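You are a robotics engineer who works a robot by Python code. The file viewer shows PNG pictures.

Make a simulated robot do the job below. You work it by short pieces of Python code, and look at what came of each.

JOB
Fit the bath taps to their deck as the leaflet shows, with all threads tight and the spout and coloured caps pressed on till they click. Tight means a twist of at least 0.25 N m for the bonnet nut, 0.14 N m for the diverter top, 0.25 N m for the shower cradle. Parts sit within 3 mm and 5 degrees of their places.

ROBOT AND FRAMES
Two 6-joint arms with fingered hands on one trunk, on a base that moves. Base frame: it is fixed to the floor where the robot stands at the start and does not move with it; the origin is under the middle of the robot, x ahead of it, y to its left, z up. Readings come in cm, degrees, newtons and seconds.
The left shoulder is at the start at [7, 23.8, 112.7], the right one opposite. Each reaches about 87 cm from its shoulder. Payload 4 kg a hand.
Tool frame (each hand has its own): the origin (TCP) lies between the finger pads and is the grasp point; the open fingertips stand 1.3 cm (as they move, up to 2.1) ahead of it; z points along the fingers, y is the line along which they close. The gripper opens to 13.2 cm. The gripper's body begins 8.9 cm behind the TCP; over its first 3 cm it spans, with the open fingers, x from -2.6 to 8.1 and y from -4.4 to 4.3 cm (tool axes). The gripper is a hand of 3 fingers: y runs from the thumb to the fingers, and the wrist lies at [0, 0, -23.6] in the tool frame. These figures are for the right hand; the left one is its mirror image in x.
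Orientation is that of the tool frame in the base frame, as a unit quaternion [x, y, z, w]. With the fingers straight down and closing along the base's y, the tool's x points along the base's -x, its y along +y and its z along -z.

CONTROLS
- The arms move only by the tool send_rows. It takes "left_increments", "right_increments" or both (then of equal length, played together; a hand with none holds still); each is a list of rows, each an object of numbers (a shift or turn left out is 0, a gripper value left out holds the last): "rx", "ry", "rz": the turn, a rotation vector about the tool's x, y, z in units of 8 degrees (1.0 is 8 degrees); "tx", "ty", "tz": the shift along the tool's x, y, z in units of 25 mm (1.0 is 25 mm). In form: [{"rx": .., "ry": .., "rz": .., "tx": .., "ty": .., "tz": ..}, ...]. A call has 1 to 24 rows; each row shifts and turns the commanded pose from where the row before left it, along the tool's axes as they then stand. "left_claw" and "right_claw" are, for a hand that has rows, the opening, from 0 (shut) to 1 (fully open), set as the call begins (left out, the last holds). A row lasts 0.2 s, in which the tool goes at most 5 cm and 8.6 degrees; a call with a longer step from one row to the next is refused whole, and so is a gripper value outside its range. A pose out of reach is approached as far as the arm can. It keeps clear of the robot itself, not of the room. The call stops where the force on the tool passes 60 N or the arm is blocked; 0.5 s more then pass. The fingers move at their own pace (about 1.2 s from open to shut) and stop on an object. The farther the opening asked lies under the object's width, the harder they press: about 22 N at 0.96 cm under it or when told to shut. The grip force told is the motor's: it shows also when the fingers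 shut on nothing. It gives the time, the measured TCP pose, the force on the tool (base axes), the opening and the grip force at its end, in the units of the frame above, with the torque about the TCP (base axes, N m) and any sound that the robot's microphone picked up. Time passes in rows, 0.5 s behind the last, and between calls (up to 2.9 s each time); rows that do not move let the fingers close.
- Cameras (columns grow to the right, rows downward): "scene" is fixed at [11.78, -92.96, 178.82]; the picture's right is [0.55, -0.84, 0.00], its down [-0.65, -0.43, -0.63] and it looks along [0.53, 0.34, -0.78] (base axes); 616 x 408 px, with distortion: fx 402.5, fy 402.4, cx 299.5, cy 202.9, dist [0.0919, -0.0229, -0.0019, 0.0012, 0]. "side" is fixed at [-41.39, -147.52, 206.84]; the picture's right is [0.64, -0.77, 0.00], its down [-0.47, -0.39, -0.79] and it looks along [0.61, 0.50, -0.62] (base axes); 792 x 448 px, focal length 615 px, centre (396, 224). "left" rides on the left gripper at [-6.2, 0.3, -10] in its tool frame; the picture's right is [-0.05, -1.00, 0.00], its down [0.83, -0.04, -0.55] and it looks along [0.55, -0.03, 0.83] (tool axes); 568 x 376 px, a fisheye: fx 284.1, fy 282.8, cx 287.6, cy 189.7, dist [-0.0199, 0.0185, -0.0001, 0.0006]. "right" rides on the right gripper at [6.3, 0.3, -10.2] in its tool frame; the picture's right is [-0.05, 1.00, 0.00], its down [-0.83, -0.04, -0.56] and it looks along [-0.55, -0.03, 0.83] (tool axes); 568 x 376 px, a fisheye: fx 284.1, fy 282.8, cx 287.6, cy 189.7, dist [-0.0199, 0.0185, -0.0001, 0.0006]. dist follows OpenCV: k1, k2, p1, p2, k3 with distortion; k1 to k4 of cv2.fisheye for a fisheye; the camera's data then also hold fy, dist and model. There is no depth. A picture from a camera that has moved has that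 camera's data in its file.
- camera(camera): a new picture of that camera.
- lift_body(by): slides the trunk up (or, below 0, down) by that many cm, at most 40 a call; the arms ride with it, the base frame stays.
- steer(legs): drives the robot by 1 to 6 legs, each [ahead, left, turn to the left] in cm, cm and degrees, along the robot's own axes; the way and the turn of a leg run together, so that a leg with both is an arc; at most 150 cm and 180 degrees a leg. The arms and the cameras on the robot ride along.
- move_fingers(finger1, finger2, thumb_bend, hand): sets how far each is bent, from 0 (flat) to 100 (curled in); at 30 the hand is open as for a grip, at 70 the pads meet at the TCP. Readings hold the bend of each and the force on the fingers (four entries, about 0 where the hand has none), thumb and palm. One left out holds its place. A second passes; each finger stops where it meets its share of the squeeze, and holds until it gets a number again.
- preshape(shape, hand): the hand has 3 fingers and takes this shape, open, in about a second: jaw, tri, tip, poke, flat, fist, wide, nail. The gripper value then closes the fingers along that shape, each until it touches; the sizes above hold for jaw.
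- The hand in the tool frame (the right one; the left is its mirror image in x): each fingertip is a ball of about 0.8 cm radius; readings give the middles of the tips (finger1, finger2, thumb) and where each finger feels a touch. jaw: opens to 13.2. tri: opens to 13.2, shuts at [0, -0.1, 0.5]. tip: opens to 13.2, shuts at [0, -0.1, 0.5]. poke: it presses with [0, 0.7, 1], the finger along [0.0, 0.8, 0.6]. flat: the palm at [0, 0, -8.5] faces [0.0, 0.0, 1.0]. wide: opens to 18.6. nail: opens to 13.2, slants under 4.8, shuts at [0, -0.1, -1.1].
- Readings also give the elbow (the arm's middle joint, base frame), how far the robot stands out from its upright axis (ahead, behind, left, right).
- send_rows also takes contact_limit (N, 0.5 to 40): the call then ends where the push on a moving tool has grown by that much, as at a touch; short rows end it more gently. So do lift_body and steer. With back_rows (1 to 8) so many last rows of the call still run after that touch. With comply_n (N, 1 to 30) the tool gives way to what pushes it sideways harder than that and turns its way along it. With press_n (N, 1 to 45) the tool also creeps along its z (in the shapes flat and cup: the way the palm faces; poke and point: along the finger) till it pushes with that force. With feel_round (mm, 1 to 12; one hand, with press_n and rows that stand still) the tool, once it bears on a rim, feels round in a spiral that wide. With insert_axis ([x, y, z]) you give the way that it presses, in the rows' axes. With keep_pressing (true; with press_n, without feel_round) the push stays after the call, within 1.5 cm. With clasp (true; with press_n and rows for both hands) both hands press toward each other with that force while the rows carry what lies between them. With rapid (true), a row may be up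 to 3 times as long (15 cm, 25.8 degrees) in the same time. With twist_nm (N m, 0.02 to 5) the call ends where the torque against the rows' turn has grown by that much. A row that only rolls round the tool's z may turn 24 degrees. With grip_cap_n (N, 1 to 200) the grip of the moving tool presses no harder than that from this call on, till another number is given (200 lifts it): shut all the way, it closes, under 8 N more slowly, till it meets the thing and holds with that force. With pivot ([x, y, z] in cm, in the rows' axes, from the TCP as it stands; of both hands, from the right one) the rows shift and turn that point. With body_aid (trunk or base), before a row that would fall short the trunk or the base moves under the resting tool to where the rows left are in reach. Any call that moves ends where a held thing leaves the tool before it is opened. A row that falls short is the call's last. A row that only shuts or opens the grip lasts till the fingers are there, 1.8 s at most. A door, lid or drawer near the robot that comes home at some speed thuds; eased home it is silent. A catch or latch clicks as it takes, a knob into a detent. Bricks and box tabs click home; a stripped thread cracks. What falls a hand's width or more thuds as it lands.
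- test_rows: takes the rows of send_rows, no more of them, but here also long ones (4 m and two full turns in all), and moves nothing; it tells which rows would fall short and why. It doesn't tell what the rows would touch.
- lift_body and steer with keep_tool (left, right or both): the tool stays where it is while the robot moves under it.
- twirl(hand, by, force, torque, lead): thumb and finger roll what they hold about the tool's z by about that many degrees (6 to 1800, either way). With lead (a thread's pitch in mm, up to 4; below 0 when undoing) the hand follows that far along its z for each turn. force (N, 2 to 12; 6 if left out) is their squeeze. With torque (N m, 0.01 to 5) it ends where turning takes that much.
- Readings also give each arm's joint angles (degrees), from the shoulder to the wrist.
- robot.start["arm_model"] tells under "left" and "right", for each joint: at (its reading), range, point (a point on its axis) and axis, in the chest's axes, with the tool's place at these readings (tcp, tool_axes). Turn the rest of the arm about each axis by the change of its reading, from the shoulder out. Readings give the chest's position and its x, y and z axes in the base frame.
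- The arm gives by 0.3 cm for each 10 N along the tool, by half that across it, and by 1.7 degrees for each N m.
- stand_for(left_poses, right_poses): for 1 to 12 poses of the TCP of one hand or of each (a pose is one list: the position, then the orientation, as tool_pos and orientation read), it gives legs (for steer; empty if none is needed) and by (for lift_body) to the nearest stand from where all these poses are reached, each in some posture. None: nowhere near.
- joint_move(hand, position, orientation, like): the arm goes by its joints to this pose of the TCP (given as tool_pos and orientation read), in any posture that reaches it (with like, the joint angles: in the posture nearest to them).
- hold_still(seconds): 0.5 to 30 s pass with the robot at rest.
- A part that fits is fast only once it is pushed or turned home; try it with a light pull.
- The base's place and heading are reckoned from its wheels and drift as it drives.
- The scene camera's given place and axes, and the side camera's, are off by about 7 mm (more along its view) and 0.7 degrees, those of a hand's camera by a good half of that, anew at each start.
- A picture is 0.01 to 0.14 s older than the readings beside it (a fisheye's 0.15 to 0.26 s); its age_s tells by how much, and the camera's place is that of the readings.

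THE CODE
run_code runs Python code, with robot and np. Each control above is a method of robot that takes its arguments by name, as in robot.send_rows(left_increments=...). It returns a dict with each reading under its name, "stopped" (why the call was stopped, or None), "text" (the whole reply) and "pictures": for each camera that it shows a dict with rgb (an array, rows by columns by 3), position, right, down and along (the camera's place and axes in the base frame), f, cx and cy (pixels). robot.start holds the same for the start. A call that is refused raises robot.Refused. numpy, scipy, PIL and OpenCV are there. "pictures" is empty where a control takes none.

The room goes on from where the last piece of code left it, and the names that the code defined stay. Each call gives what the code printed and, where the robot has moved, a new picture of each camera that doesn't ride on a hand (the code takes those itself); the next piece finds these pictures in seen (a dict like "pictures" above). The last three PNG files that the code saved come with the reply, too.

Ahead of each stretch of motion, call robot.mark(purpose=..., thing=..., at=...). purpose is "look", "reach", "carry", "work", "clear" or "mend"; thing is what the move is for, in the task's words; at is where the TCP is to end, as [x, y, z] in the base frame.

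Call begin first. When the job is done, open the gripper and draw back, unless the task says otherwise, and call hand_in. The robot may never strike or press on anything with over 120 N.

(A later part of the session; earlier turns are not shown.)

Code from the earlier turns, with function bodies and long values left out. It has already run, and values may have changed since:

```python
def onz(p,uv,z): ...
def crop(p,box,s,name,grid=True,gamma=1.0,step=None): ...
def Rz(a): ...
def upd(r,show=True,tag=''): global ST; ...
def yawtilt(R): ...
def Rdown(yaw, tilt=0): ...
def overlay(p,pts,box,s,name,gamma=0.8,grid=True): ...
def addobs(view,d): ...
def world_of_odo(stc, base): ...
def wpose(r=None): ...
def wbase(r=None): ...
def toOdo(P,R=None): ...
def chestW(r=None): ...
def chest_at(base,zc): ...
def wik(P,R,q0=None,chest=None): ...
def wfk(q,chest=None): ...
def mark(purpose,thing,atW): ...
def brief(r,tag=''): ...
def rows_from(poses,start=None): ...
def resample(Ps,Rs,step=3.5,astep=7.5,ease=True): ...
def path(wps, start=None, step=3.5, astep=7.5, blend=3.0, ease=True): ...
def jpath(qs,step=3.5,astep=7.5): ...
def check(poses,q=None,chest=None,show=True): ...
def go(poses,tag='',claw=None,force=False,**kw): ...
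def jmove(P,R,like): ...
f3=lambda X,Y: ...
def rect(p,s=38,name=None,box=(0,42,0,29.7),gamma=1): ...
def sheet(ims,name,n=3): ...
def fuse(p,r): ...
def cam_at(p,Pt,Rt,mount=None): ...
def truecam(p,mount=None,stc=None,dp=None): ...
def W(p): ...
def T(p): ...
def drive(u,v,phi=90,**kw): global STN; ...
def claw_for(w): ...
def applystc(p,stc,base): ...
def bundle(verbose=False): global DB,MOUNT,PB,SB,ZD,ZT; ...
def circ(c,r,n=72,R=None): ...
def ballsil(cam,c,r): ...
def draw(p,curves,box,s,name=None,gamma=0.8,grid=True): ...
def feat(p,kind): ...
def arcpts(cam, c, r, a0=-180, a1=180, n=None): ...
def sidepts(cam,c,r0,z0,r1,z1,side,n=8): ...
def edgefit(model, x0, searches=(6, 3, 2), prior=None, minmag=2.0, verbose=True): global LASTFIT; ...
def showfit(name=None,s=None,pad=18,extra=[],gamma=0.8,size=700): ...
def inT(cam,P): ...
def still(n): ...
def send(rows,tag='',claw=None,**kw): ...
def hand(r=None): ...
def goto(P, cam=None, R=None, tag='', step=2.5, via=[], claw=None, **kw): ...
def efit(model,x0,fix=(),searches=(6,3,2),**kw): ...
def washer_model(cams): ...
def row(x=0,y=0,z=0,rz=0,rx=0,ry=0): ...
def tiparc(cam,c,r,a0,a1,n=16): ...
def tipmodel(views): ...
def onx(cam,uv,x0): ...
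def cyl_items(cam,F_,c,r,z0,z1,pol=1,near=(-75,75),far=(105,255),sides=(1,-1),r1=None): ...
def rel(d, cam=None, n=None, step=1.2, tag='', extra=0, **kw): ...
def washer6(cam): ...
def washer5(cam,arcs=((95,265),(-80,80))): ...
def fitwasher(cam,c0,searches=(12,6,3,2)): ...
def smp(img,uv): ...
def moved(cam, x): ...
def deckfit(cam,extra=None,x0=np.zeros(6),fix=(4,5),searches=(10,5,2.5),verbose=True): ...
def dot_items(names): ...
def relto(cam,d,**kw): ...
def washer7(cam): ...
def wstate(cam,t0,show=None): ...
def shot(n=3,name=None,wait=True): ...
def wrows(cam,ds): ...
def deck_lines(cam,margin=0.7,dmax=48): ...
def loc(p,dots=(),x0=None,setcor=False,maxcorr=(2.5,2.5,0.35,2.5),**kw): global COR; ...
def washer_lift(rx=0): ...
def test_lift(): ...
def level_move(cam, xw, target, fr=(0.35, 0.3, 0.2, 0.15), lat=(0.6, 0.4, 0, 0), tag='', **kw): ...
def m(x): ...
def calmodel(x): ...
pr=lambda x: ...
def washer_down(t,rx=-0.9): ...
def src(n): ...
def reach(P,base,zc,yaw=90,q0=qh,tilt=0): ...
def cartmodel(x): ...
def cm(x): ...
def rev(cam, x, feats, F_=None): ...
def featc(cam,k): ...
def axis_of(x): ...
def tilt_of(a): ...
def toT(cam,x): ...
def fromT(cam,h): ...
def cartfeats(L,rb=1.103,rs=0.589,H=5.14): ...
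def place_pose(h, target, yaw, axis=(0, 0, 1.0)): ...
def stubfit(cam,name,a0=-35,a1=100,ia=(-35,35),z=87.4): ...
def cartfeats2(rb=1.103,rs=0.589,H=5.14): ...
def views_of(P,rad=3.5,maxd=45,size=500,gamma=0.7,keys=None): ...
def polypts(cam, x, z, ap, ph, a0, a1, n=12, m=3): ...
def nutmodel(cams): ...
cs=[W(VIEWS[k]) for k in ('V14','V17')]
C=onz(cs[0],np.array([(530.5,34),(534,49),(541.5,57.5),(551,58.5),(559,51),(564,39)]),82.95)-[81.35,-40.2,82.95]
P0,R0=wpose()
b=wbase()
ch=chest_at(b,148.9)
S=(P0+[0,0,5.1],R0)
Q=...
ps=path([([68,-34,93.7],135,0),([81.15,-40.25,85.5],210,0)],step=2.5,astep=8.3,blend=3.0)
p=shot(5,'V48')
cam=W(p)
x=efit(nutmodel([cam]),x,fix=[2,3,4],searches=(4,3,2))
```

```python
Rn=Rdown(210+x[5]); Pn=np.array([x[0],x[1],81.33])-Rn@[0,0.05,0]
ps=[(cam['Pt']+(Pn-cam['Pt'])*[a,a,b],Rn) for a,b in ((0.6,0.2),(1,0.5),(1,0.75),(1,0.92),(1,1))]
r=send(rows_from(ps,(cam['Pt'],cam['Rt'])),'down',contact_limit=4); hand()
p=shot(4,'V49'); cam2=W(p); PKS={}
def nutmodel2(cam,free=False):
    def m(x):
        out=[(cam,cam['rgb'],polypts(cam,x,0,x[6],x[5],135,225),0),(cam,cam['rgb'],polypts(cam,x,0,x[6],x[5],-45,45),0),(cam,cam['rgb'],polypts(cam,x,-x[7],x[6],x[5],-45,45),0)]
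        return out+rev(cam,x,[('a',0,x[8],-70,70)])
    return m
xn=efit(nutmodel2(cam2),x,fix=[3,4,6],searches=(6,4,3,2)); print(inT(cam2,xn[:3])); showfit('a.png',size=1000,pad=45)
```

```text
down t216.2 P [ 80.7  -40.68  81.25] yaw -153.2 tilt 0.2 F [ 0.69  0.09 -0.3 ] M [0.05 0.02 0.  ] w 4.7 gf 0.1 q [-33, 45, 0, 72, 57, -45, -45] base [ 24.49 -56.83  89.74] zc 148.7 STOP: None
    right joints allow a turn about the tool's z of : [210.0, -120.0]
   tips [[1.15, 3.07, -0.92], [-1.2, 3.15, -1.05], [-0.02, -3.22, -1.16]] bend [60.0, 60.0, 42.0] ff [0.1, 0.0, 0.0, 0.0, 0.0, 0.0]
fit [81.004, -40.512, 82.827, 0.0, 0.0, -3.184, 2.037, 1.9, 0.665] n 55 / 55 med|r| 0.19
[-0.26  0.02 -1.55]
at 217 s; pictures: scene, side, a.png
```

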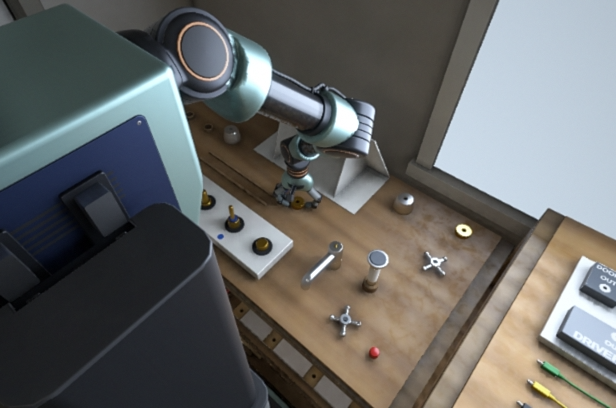

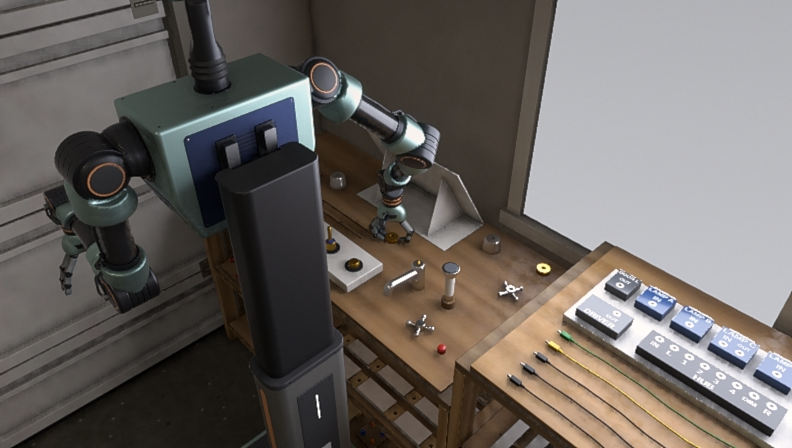

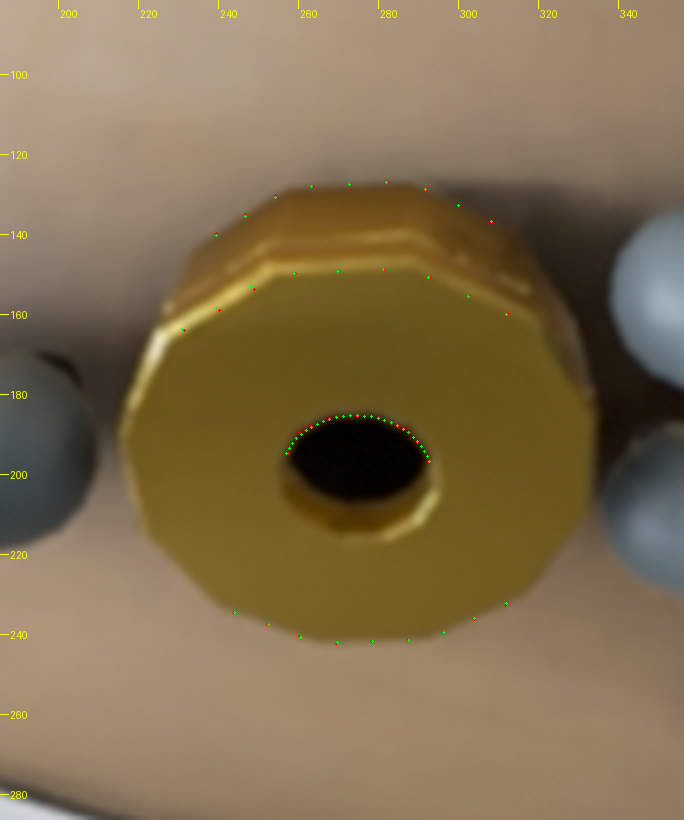

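```python
def nutsil(cams,wide=(True,True)):
    def m(x):
        out=[]
        for cam,w in zip(cams,wide):
            a=(80,280) if w else (135,225)
            out+=[(cam,cam['rgb'],polypts(cam,x,-0.02,x[6]-0.02,x[5],*a),0),(cam,cam['rgb'],polypts(cam,x,-x[7],x[6],x[5],-45,45),0)]
            out+=rev(cam,x,[('a',-0.02,x[8],-70,70)])
        return out
    return m
PKS={}
xn=efit(nutsil([cam,cam2]),x,fix=[3,4],searches=(6,4,3,2)); print(inT(cam2,xn[:3])); showfit('a.png',size=800,pad=15)
```

```text
fit [80.66, -40.614, 83.297, 0.0, 0.0, -3.091, 1.972, 1.619, 0.608] n 115 / 116 med|r| 0.31
[ 0.1   0.08 -2.02]
at 217 s; pictures: a.png
```

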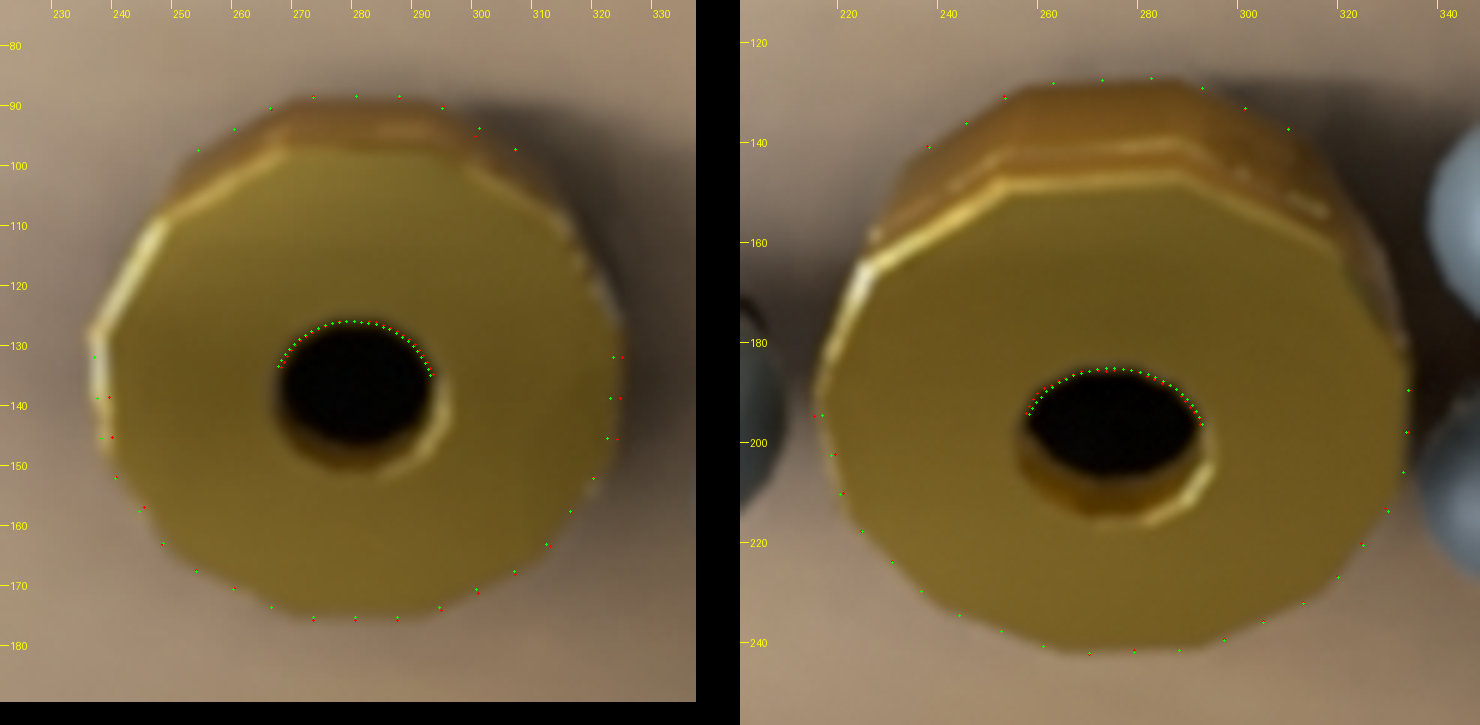

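```python
r=send(still(1),'pinch',claw=0,grip_cap_n=200); hand()
mark('carry','bonnet nut',[61.83,-33.3,87.3])
r=send([row(z=-0.4),row(z=-0.8),row(z=-1.0)],'lift'); hand()
p=shot(4,'V50'); cam=W(p); crop(p,(170,90,380,280),5,'a.png',gamma=0.8)
```

```text
pinch t218.1 P [ 80.72 -40.66  81.25] yaw -153.2 tilt 0.3 F [ 0.59  0.88 -0.1 ] M [-0.03  0.01 -0.02] w 3.3 gf 21.8 q [-33, 45, 0, 72, 57, -45, -45] base [ 24.49 -56.83  89.74] zc 148.7 STOP: None
    left_mean force : [0.01, -0.2, -0.01]
    right_mean force : [0.01, 0.12, 0.09]
    right_touch : [[0.67, 1.9, -0.58], [-0.63, 1.95, -0.61], [-0.09, -2.0, -1.03]]
    right joints allow a turn about the tool's z of : [210.0, -120.0]
   tips [[1.22, 2.3, -1.18], [-1.22, 2.49, -1.12], [-0.04, -2.64, -1.17]] bend [66.0, 65.0, 47.0] ff [9.7, 8.8, 0.0, 0.1, 18.0, 0.1]
lift t219.1 P [ 80.75 -40.62  83.4 ] yaw -153.2 tilt 0.3 F [ 0.42 -0.15 -1.6 ] M [0.03 0.02 0.01] w 3.28 gf 22.3 q [-38, 50, 0, 78, 59, -44, -40] base [ 24.49 -56.83  89.74] zc 148.7 STOP: None
    right_touch : [[0.76, 1.9, -0.59], [-0.64, 2.06, -0.64], [-0.07, -2.04, -0.93]]
    right joints allow a turn about the tool's z of : [210.0, -130.0]
   tips [[1.22, 2.3, -1.18], [-1.22, 2.49, -1.12], [-0.04, -2.64, -1.17]] bend [66.0, 65.0, 47.0] ff [9.8, 9.0, 0.1, 0.1, 18.0, 0.0]
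at 220 s; pictures: scene, side, a.png
```

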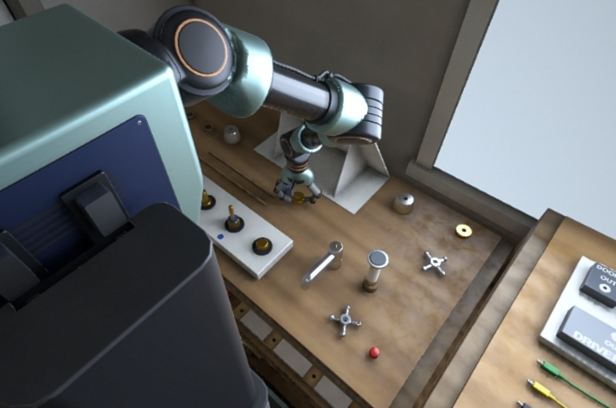

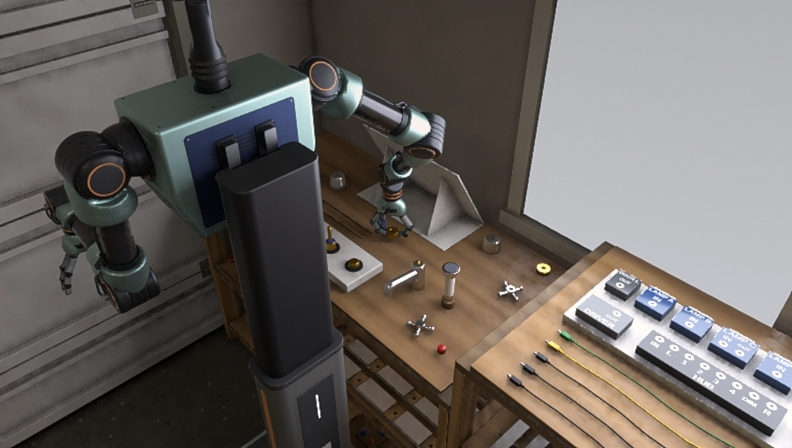

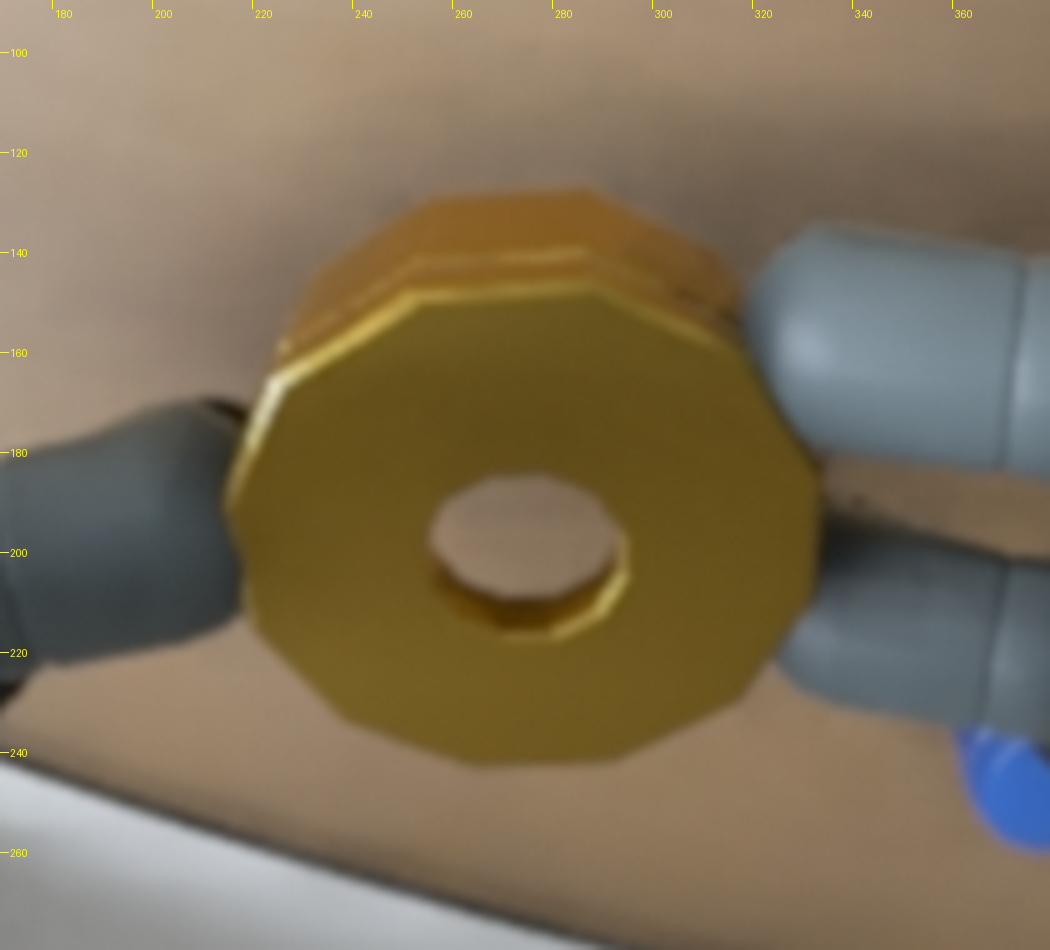

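```python
def nutheld(cam):
    def m(x):
        out=[(cam,cam['rgb'],polypts(cam,x,-0.02,x[6]-0.02,x[5],135,225),0),(cam,cam['rgb'],polypts(cam,x,-x[7],x[6],x[5],-45,45),0),(cam,cam['rgb'],polypts(cam,x,-0.02,x[6]-0.02,x[5],105,135),0)]
        out+=[(cam,cam['rgb'],polypts(cam,x,-0.03,x[8],x[5],-75,75),0),(cam,cam['rgb'],polypts(cam,x,-x[9],x[8],x[5],135,225),0)]
        return out
    return m
PKS={}
x0=np.r_[fromT(cam,(np.array([0,0.05,-1.86]),np.array([0,0,-1.]))),-3.1,2.0,1.63,0.64,0.4]
xn=efit(nutheld(cam),x0,fix=[3,4,6],searches=(4,3,2)); print(toT(cam,xn))
xn2=efit(nutheld(cam),xn,fix=[6],searches=(3,2)); print(toT(cam,xn2)); showfit('a.png',size=900,pad=25)
hn=toT(cam,xn); phn=xn[5]-yawtilt(cam['Rt'])[0]
Pp,Rp=place_pose(hn,[61.83,-33.3,93.0+1.65+0.6],345); print(Pp)
P0,R0=wpose()
ps=path([([78.5,-39,87.5],225,0),([68,-34,93.7],300,0),(Pp,Rp)],step=2.5,astep=8.3,blend=3.0); e,Q=check(ps)
```

```text
fit [80.782, -40.617, 85.391, 0.159, -0.159, -2.423, 2.0, 1.512, 0.635, 0.389] n 45 / 45 med|r| 0.20
(array([ 0.08,  0.04, -2.01]), array([ 0., -0., -1.]))
fit [80.85, -40.581, 85.32, -1.213, -0.473, -3.098, 2.0, 1.631, 0.663, 0.449] n 45 / 45 med|r| 0.10
(array([ 0.01,  0.04, -1.94]), array([-0.01,  0.02, -1.  ]))
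[ 61.76 -33.24  93.24]
check n 18 err 0.00 qmin [ -47.   40.   81.   32.  -76. -148.] qmax [-36.  61. 117.  58. -45. -41.] qend [ -36.   40.  117.   32.  -76. -148.] elbow zmin 127
at 220 s; pictures: a.png
```

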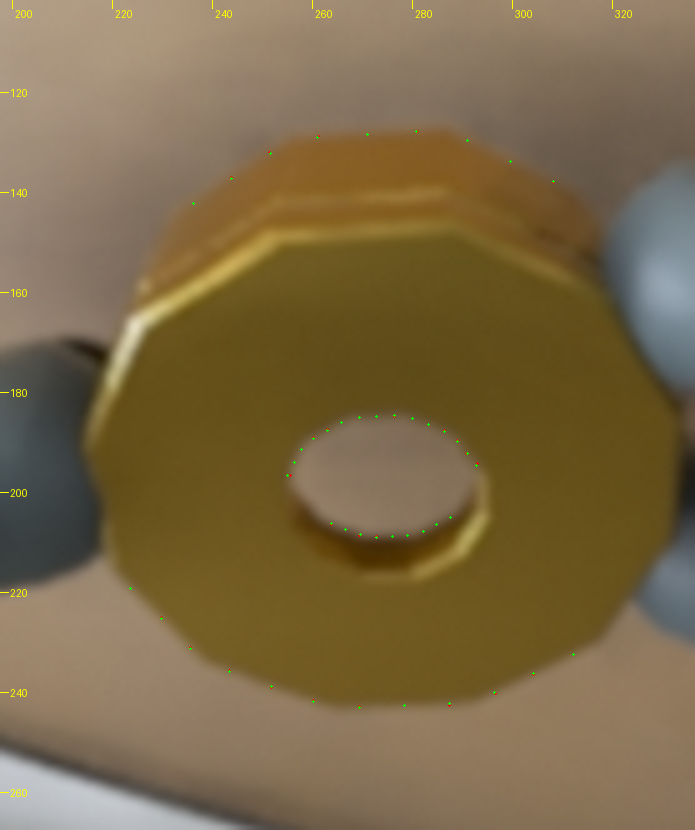

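```python
hn=(np.array([0.0,0.04,-1.88]),np.array([0,0.008,-1.]))
Pp,Rp=place_pose(hn,[61.83,-33.3,93.0+1.65+0.8],345)
ps=path([([78.5,-39,87.5],225,0),([68.5,-34,94.0],300,0),(Pp,Rp)],step=2.5,astep=8.3,blend=3.0)
r=go(ps,'hover'); hand()
p=shot(5,'V51'); crop(p,(0,0,568,376),2.5,'a.png',gamma=0.8)
cam=loc(p,()); showfit('b.png',size=1200)
```

```text
hover t223.6 P [ 61.85 -33.25  93.57] yaw -14.9 tilt 0.5 F [ 0.01 -0.1  -0.7 ] M [ 0.02 -0.02  0.  ] w 3.26 gf 22.2 q [-36, 40, 0, 118, 33, -76, -147] base [ 24.49 -56.83  89.74] zc 148.8 STOP: None
    right_touch : [[0.7, 1.81, -0.59], [-0.68, 1.96, -0.57], [-0.06, -2.01, -1.05]]
    right joints allow a turn about the tool's z of : [320.0, -20.0]
   tips [[1.22, 2.3, -1.18], [-1.22, 2.49, -1.12], [-0.04, -2.64, -1.17]] bend [66.0, 65.0, 47.0] ff [10.0, 10.2, 0.0, 0.0, 18.1, 0.0]
fit [-0.162, 0.071, 0.108, 0.003, 0.0, 0.0] n 141 / 141 med|r| 0.00
   TCP true [ 61.79 -33.15  93.65] corr [-0.16  0.07  0.11  0.  ]
at 224 s; pictures: scene, side, a.png, b.png
```

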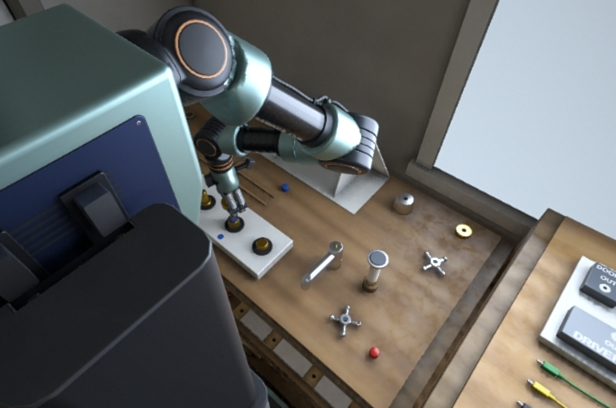

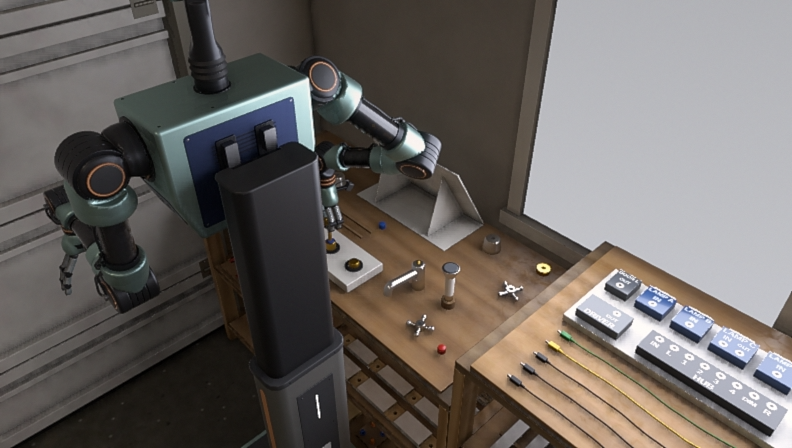

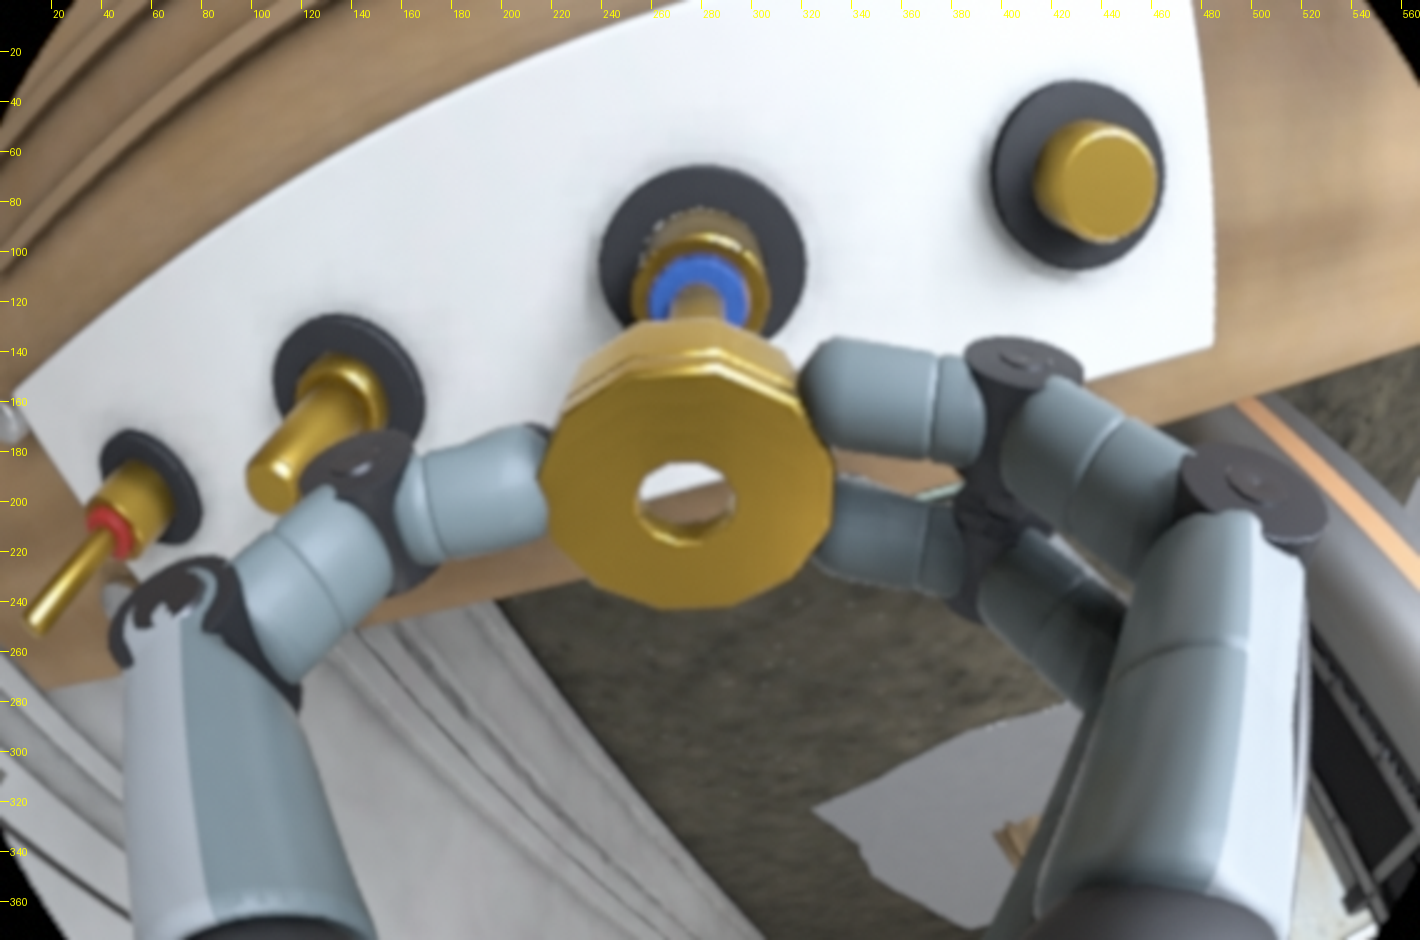

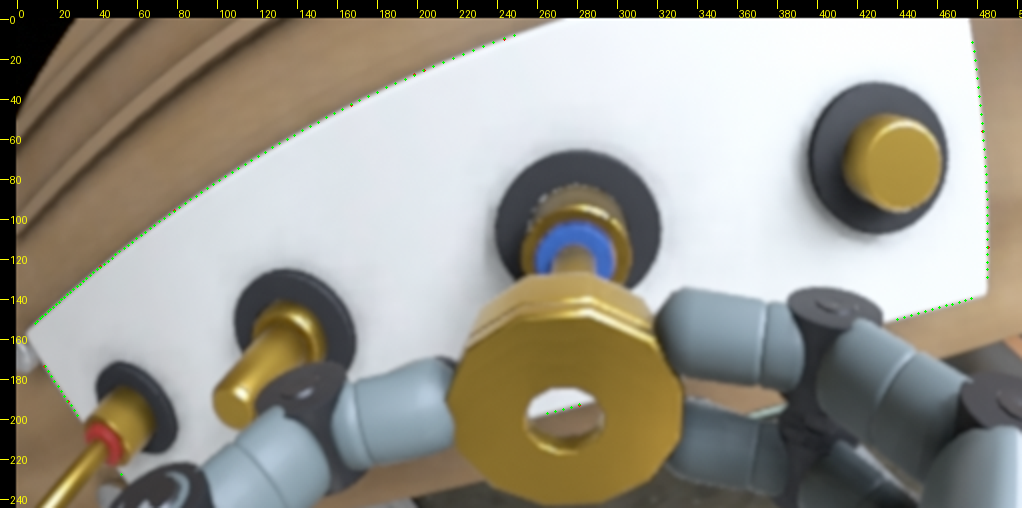

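```python
y=efit(lambda x:rev(cam,x,[('a',0,1.103,-110,110,'rb',1),('s',0.3,0.589,1.6,0.589,1),('s',0.3,0.589,1.6,0.589,-1),('a',0,0.589,-70,70,'rb',-1)]),[61.83,-33.3,87.86,0,0],fix=[2,3,4],searches=(4,3,2)); showfit('a.png',size=700)
PKS={}
xn=efit(nutheld(cam),np.r_[fromT(cam,hn),phn+yawtilt(cam['Rt'])[0],2.01,1.63,0.66,0.44],fix=[6,7,8,9],searches=(4,3,2)); print(toT(cam,xn))
print('nut',fromT(cam,hn))
```

```text
fit [61.799, -33.183, 87.86, 0.0, 0.0] n 67 / 88 med|r| 0.51
fit [61.843, -33.186, 95.682, 0.496, -1.521, 134.77, 2.01, 1.63, 0.66, 0.44] n 45 / 45 med|r| 0.12
(array([ 0.07,  0.03, -2.03]), array([-0.02,  0.02, -1.  ]))
nut [ 61.77 -33.18  95.53  -0.05  -0.15]
at 224 s; pictures: a.png
```

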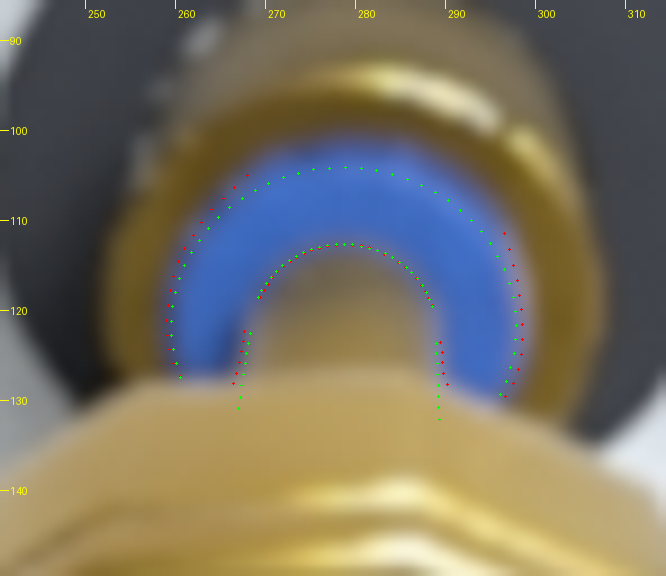

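```python
dz=[0.5,0.5,0.5,0.35,0.3,0.3,0.4]+[0.5]*6+[0.4,0.3,0.3,0.25,0.25,0.25]
ds=[[0.03*(i==0),0,-d] for i,d in enumerate(dz)]; print(sum(dz))
r=send(wrows(cam,ds),'down',contact_limit=4); hand()
p=shot(4,'V52',wait=False); crop(p,(170,60,380,376),3.5,'a.png',gamma=0.8)
cam=loc(p,())
```

```text
7.6
down t227.9 P [ 61.72 -33.19  87.3 ] yaw -15.0 tilt 0.5 F [-0.05 -0.41  0.6 ] M [-0.02 -0.03 -0.03] w 3.29 gf 21.5 q [-32, 29, 0, 105, 26, -72, -157] base [ 24.49 -56.83  89.74] zc 148.8 STOP: stopped in row 16 (right hand): the force on the tool changed by as much as was asked; the commanded pose now lies on the row's line, as far along as the tool got
    right_touch : [[0.71, 1.85, -0.6], [-0.65, 1.97, -0.64], [-0.11, -2.01, -1.01]]
    right joints allow a turn about the tool's z of : [330.0, -10.0]
    stopped in row 16 (right hand) : the force on the tool changed by as much as was asked; the commanded pose now lies on the row's line, as far along as the tool got
   tips [[1.22, 2.3, -1.18], [-1.18, 2.45, -1.13], [-0.04, -2.64, -1.17]] bend [66.0, 65.0, 47.0] ff [10.9, 11.0, 0.1, 0.0, 19.0, 0.1]
fit [-0.045, -0.058, 0.007, -0.017, 0.0, 0.0] n 107 / 107 med|r| 0.09
   TCP true [ 61.72 -33.24  87.34] corr [-0.05 -0.06  0.01 -0.02]
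at 228 s; pictures: scene, side, a.png
```

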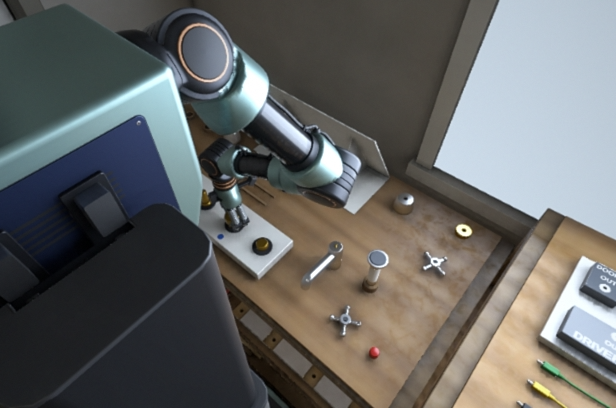

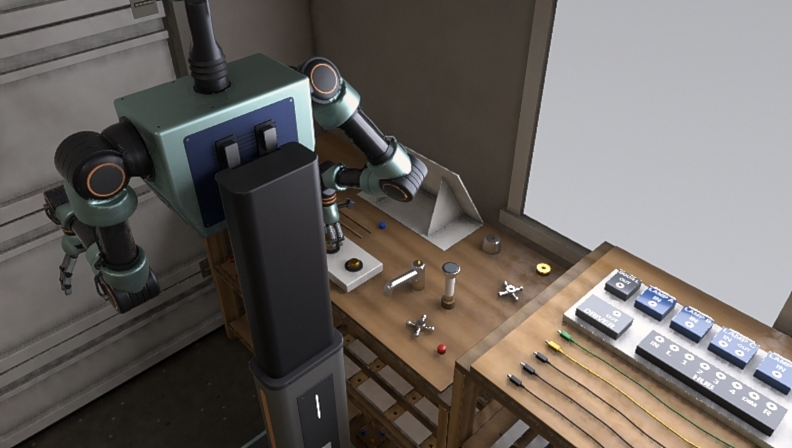

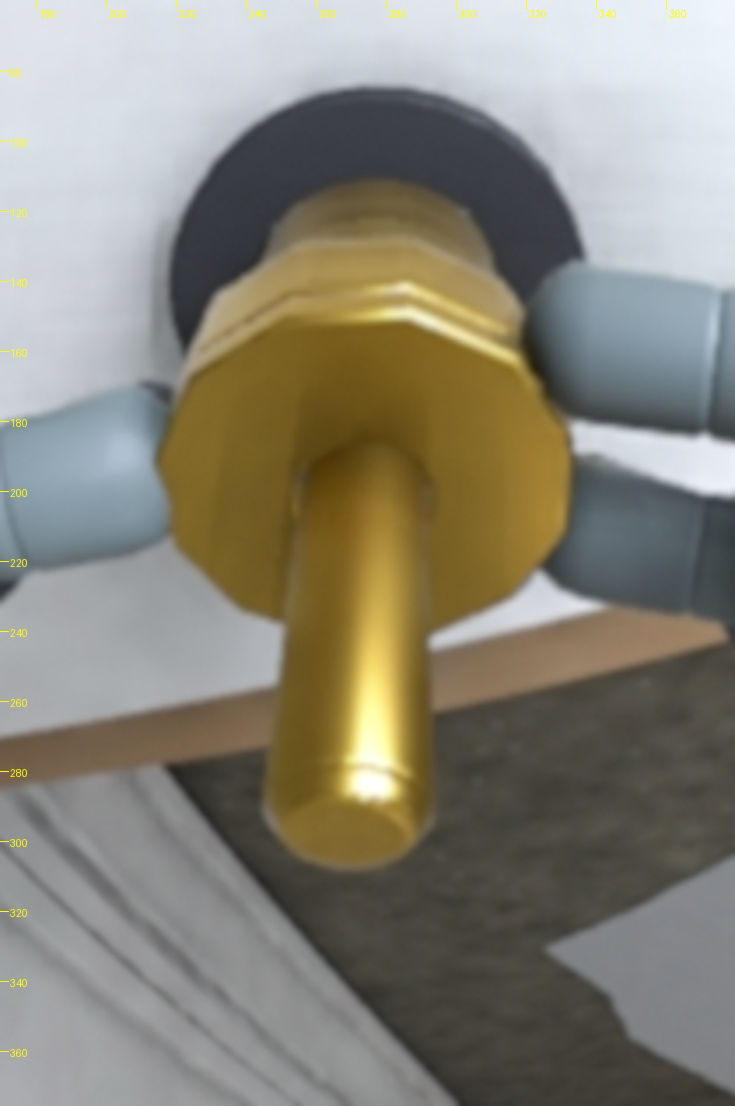

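```python
y=efit(lambda x:rev(cam,x,[('s',1.8,0.589,4.7,0.589,1),('s',1.8,0.589,4.7,0.589,-1),('a',5.14,0.459,120,240)]),[61.83,-33.2,87.86,0,0],fix=[2,3,4],searches=(5,3,2))
print('nut',fromT(cam,hn))
def turnrows(cam,centre,angs,shift=None):
    # turn about the vertical through centre by the given steps (degrees, + = clockwise from above)
    P,R=cam['Pt'],cam['Rt']; c=np.array([centre[0],centre[1],P[2]]); ps=[]; a=0
    for i,s_ in enumerate(angs):
        a+=s_; sh=np.zeros(3) if shift is None else np.array(shift)*min(1,(i+1)/2)
        ps.append((c+sh+Rz(-a)@(P-c),Rz(-a)@R))
    return rows_from(ps,(P,R))
mark('work','bonnet nut',[61.83,-33.25,86.6])
nc=fromT(cam,hn)[:3]; sh=np.r_[61.83-nc[0],-33.23-nc[1],0]; print(sh)
r=send(turnrows(cam,nc,[0,0,0,4,8,8,8,8,8,8,8],sh),'start',press_n=5,twist_nm=0.3); hand()
p=shot(3,wait=False); crop(p,(170,60,380,376),3,'a.png',gamma=0.8)
```

```text
fit [61.451, -33.128, 87.86, 0.0, 0.0] n 37 / 40 med|r| 0.19
nut [ 61.7  -33.26  89.22  -0.    -0.21]
[0.13 0.03 0.  ]
start t230.7 P [ 61.8  -33.44  87.06] yaw -75.0 tilt 0.7 F [-2.58 -3.46  3.7 ] M [0.01 0.08 0.05] w 3.3 gf 21.4 q [-32, 30, 0, 104, 27, -71, -98] base [ 24.49 -56.84  89.74] zc 148.8 STOP: None
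    right_touch : [[0.66, 1.88, -0.47], [-0.7, 1.99, -0.56], [0.04, -2.06, -1.08]]
    right joints allow a turn about the tool's z of : [270.0, -70.0]
   tips [[1.22, 2.3, -1.18], [-1.22, 2.5, -1.12], [-0.04, -2.64, -1.17]] bend [66.0, 65.0, 47.0] ff [13.1, 12.2, 0.0, 0.0, 18.5, 0.0]
at 231 s; pictures: scene, side, a.png
```

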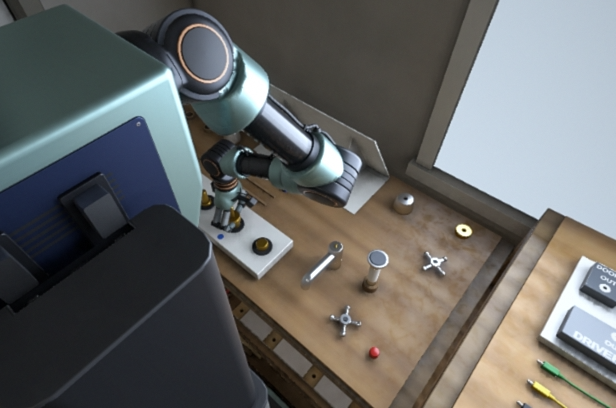

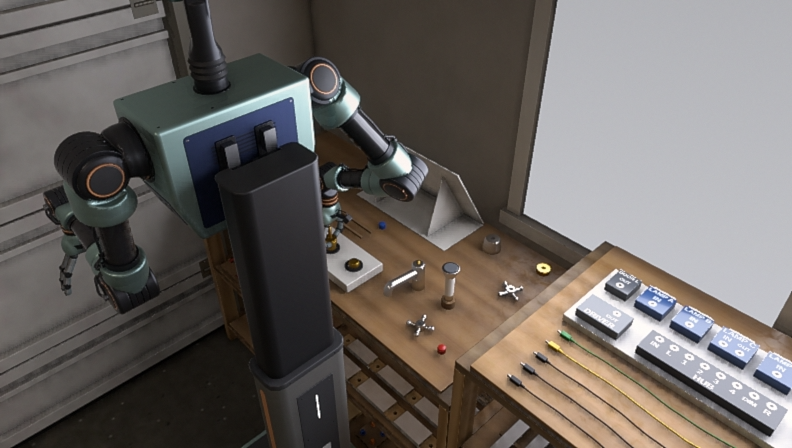

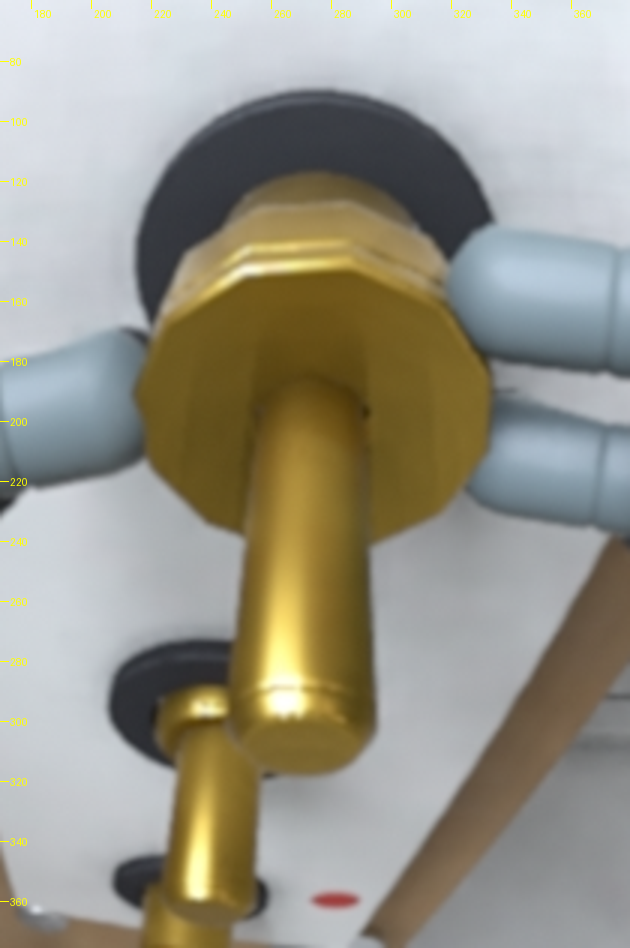

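```python
cam=W(p)
r=send(wrows(cam,[[-0.06,-0.08,0]])+[row(rz=15)]*7,'screw',press_n=5,twist_nm=0.3); hand()
p=shot(3,wait=False); crop(p,(170,60,380,376),3,'a.png',gamma=0.8)
try: cam=loc(p,())
except Exception as e: print(e)
```

```text
screw t232.8 P [ 61.72 -33.22  86.83] yaw -179.9 tilt 0.4 F [-2.69 -1.05  4.1 ] M [ 0.08 -0.06  0.04] w 3.3 gf 22.5 q [-32, 29, 0, 104, 26, -70, 7] base [ 24.49 -56.83  89.74] zc 148.8 STOP: None
    right_touch : [[0.7, 1.85, -0.55], [-0.72, 1.97, -0.64], [0.01, -2.13, -1.03]]
    right joints allow a turn about the tool's z of : [160.0, -170.0]
   tips [[1.18, 2.29, -1.19], [-1.2, 2.42, -1.1], [-0.01, -2.7, -1.14]] bend [66.0, 65.0, 47.0] ff [11.9, 11.7, 0.0, 0.0, 21.1, 0.0]
fit [-0.887, 1.128, 1.077, 7.927, 0.0, 0.0] n 76 / 76 med|r| 0.09
   TCP true [ 60.88 -32.15  87.83] corr [-0.89  1.13  1.08  7.93]
deck fit doubtful: n 76 corr [-0.89  1.13  1.08] 7.93
at 233 s; pictures: scene, side, a.png
```

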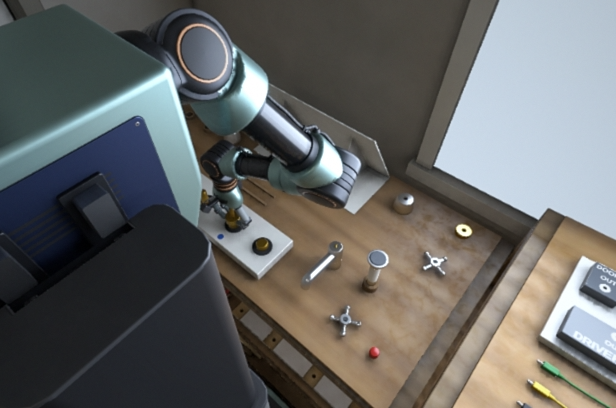

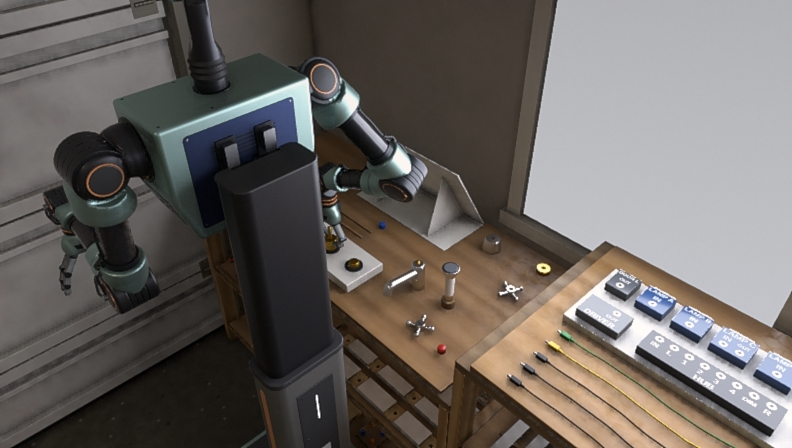

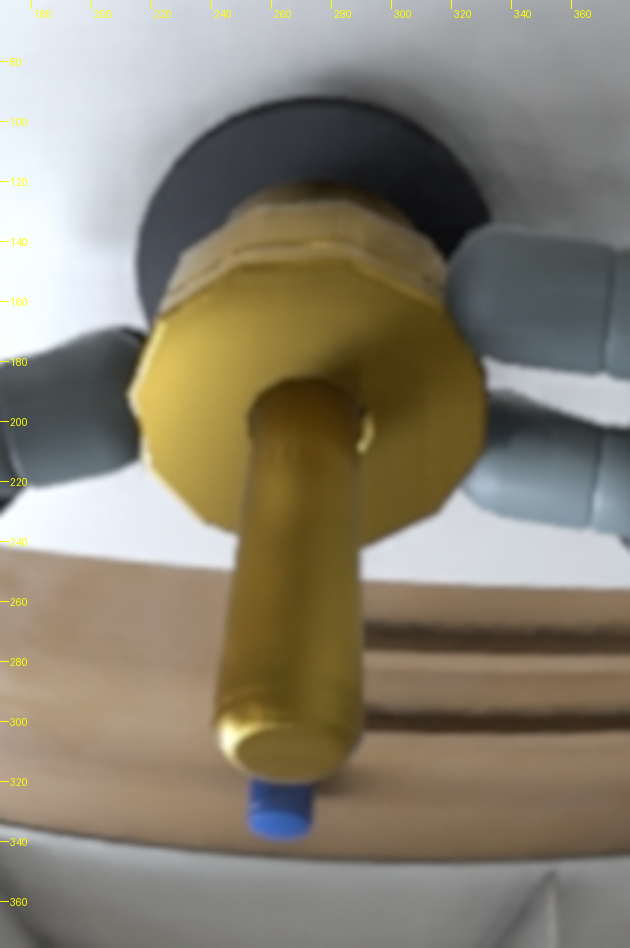

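```python
cam=W(p)
r=send(wrows(cam,[[-0.07,-0.02,0]])+[row(rz=12)]*12+[row(rz=8)],'screw',press_n=5,twist_nm=0.15); hand()
p=shot(3,wait=False); crop(p,(170,60,380,376),3,'a.png',gamma=0.8)
```

```text
screw t236.1 P [ 62.07 -33.31  86.78] yaw 27.9 tilt 0.5 F [2.6  0.13 5.5 ] M [-0.13 -0.08  0.02] w 3.33 gf 22.2 q [-31, 29, 0, 104, 27, -71, 159] base [ 24.49 -56.84  89.74] zc 148.8 STOP: None
    right_touch : [[0.64, 1.84, -0.63], [-0.71, 1.99, -0.55], [-0.07, -2.13, -1.07]]
    right joints allow a turn about the tool's z of : [10.0, -330.0]
   tips [[1.18, 2.29, -1.19], [-1.2, 2.42, -1.1], [-0.01, -2.7, -1.14]] bend [66.0, 65.0, 47.0] ff [13.1, 11.7, 0.1, 0.1, 20.4, 0.0]
at 236 s; pictures: scene, side, a.png
```

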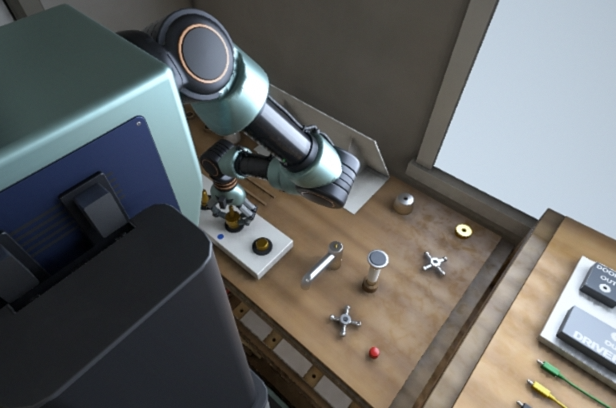

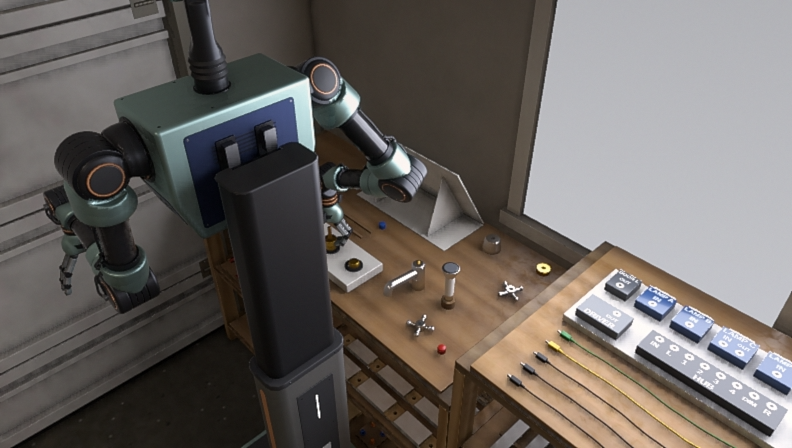

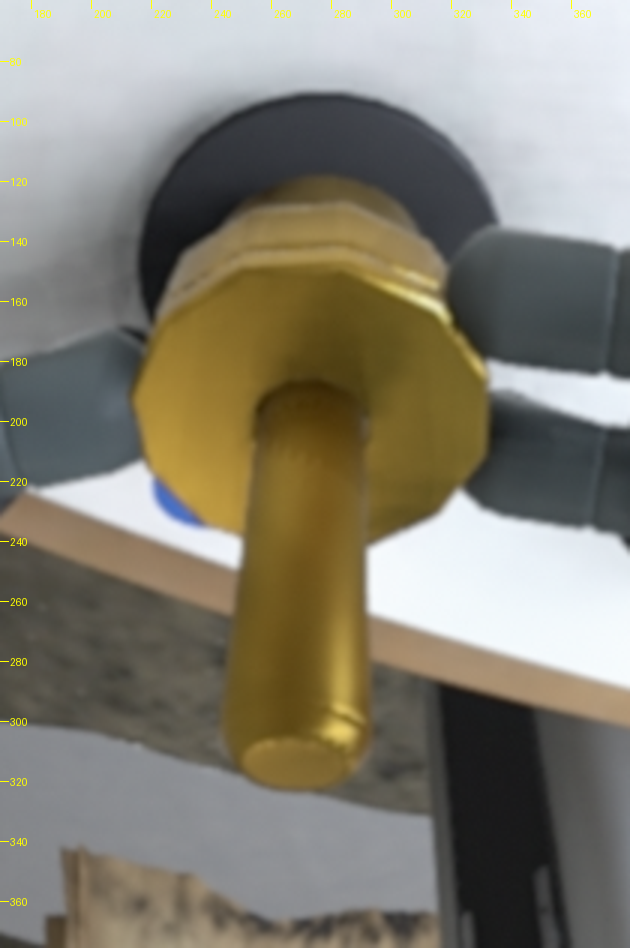

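```python
def back_stroke(deg=300,w=4.8):
    n=int(np.ceil(deg/23.9)); return send(still(1)+[row(rz=-deg/n)]*n,'wind back',claw=claw_for(w))
r=back_stroke(300); hand()
p=shot(3,'V53'); cam=W(p); crop(p,(170,60,380,376),3,'a.png',gamma=0.8)
PKS={}
def nuton(cam):
    def m(x):
        return [(cam,cam['rgb'],polypts(cam,x,-0.02,x[6]-0.02,x[5],a0,a1),0) for a0,a1 in ((75,140),(220,285))]+[(cam,cam['rgb'],polypts(cam,x,-x[7],x[6],x[5],-45,45),0)]
    return m
xn=efit(nuton(cam),np.r_[fromT(cam,hn)[:3],0,0,phn+yawtilt(cam['Rt'])[0],2.01,1.63],fix=[3,4,6,7],searches=(6,4,3,2)); print(toT(cam,xn),(xn[5]-yawtilt(cam['Rt'])[0]+15)%30-15); showfit('b.png',size=700)
```

```text
wind back t240.8 P [ 61.8  -33.16  86.63] yaw -31.7 tilt 0.8 F [-0.43  0.25 -0.8 ] M [ 0.01  0.02 -0.01] w 4.87 gf 0.0 q [-31, 29, 0, 104, 27, -71, -142] base [ 24.49 -56.83  89.74] zc 148.8 STOP: None
    right joints allow a turn about the tool's z of : [310.0, -30.0]
   tips [[1.18, 3.16, -1.16], [-1.21, 3.09, -1.11], [-0.04, -3.37, -1.18]] bend [59.0, 59.0, 42.0] ff [0.0, 0.1, 0.0, 0.0, 0.1, 0.0]
fit [61.993, -33.34, 88.818, 0.0, 0.0, 117.802, 2.01, 1.63] n 21 / 21 med|r| 0.12
(array([ 0.2 ,  0.04, -2.18]), array([-0.01,  0.01, -1.  ])) -0.37014485349146753
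at 241 s; pictures: scene, side, a.png, b.png
```

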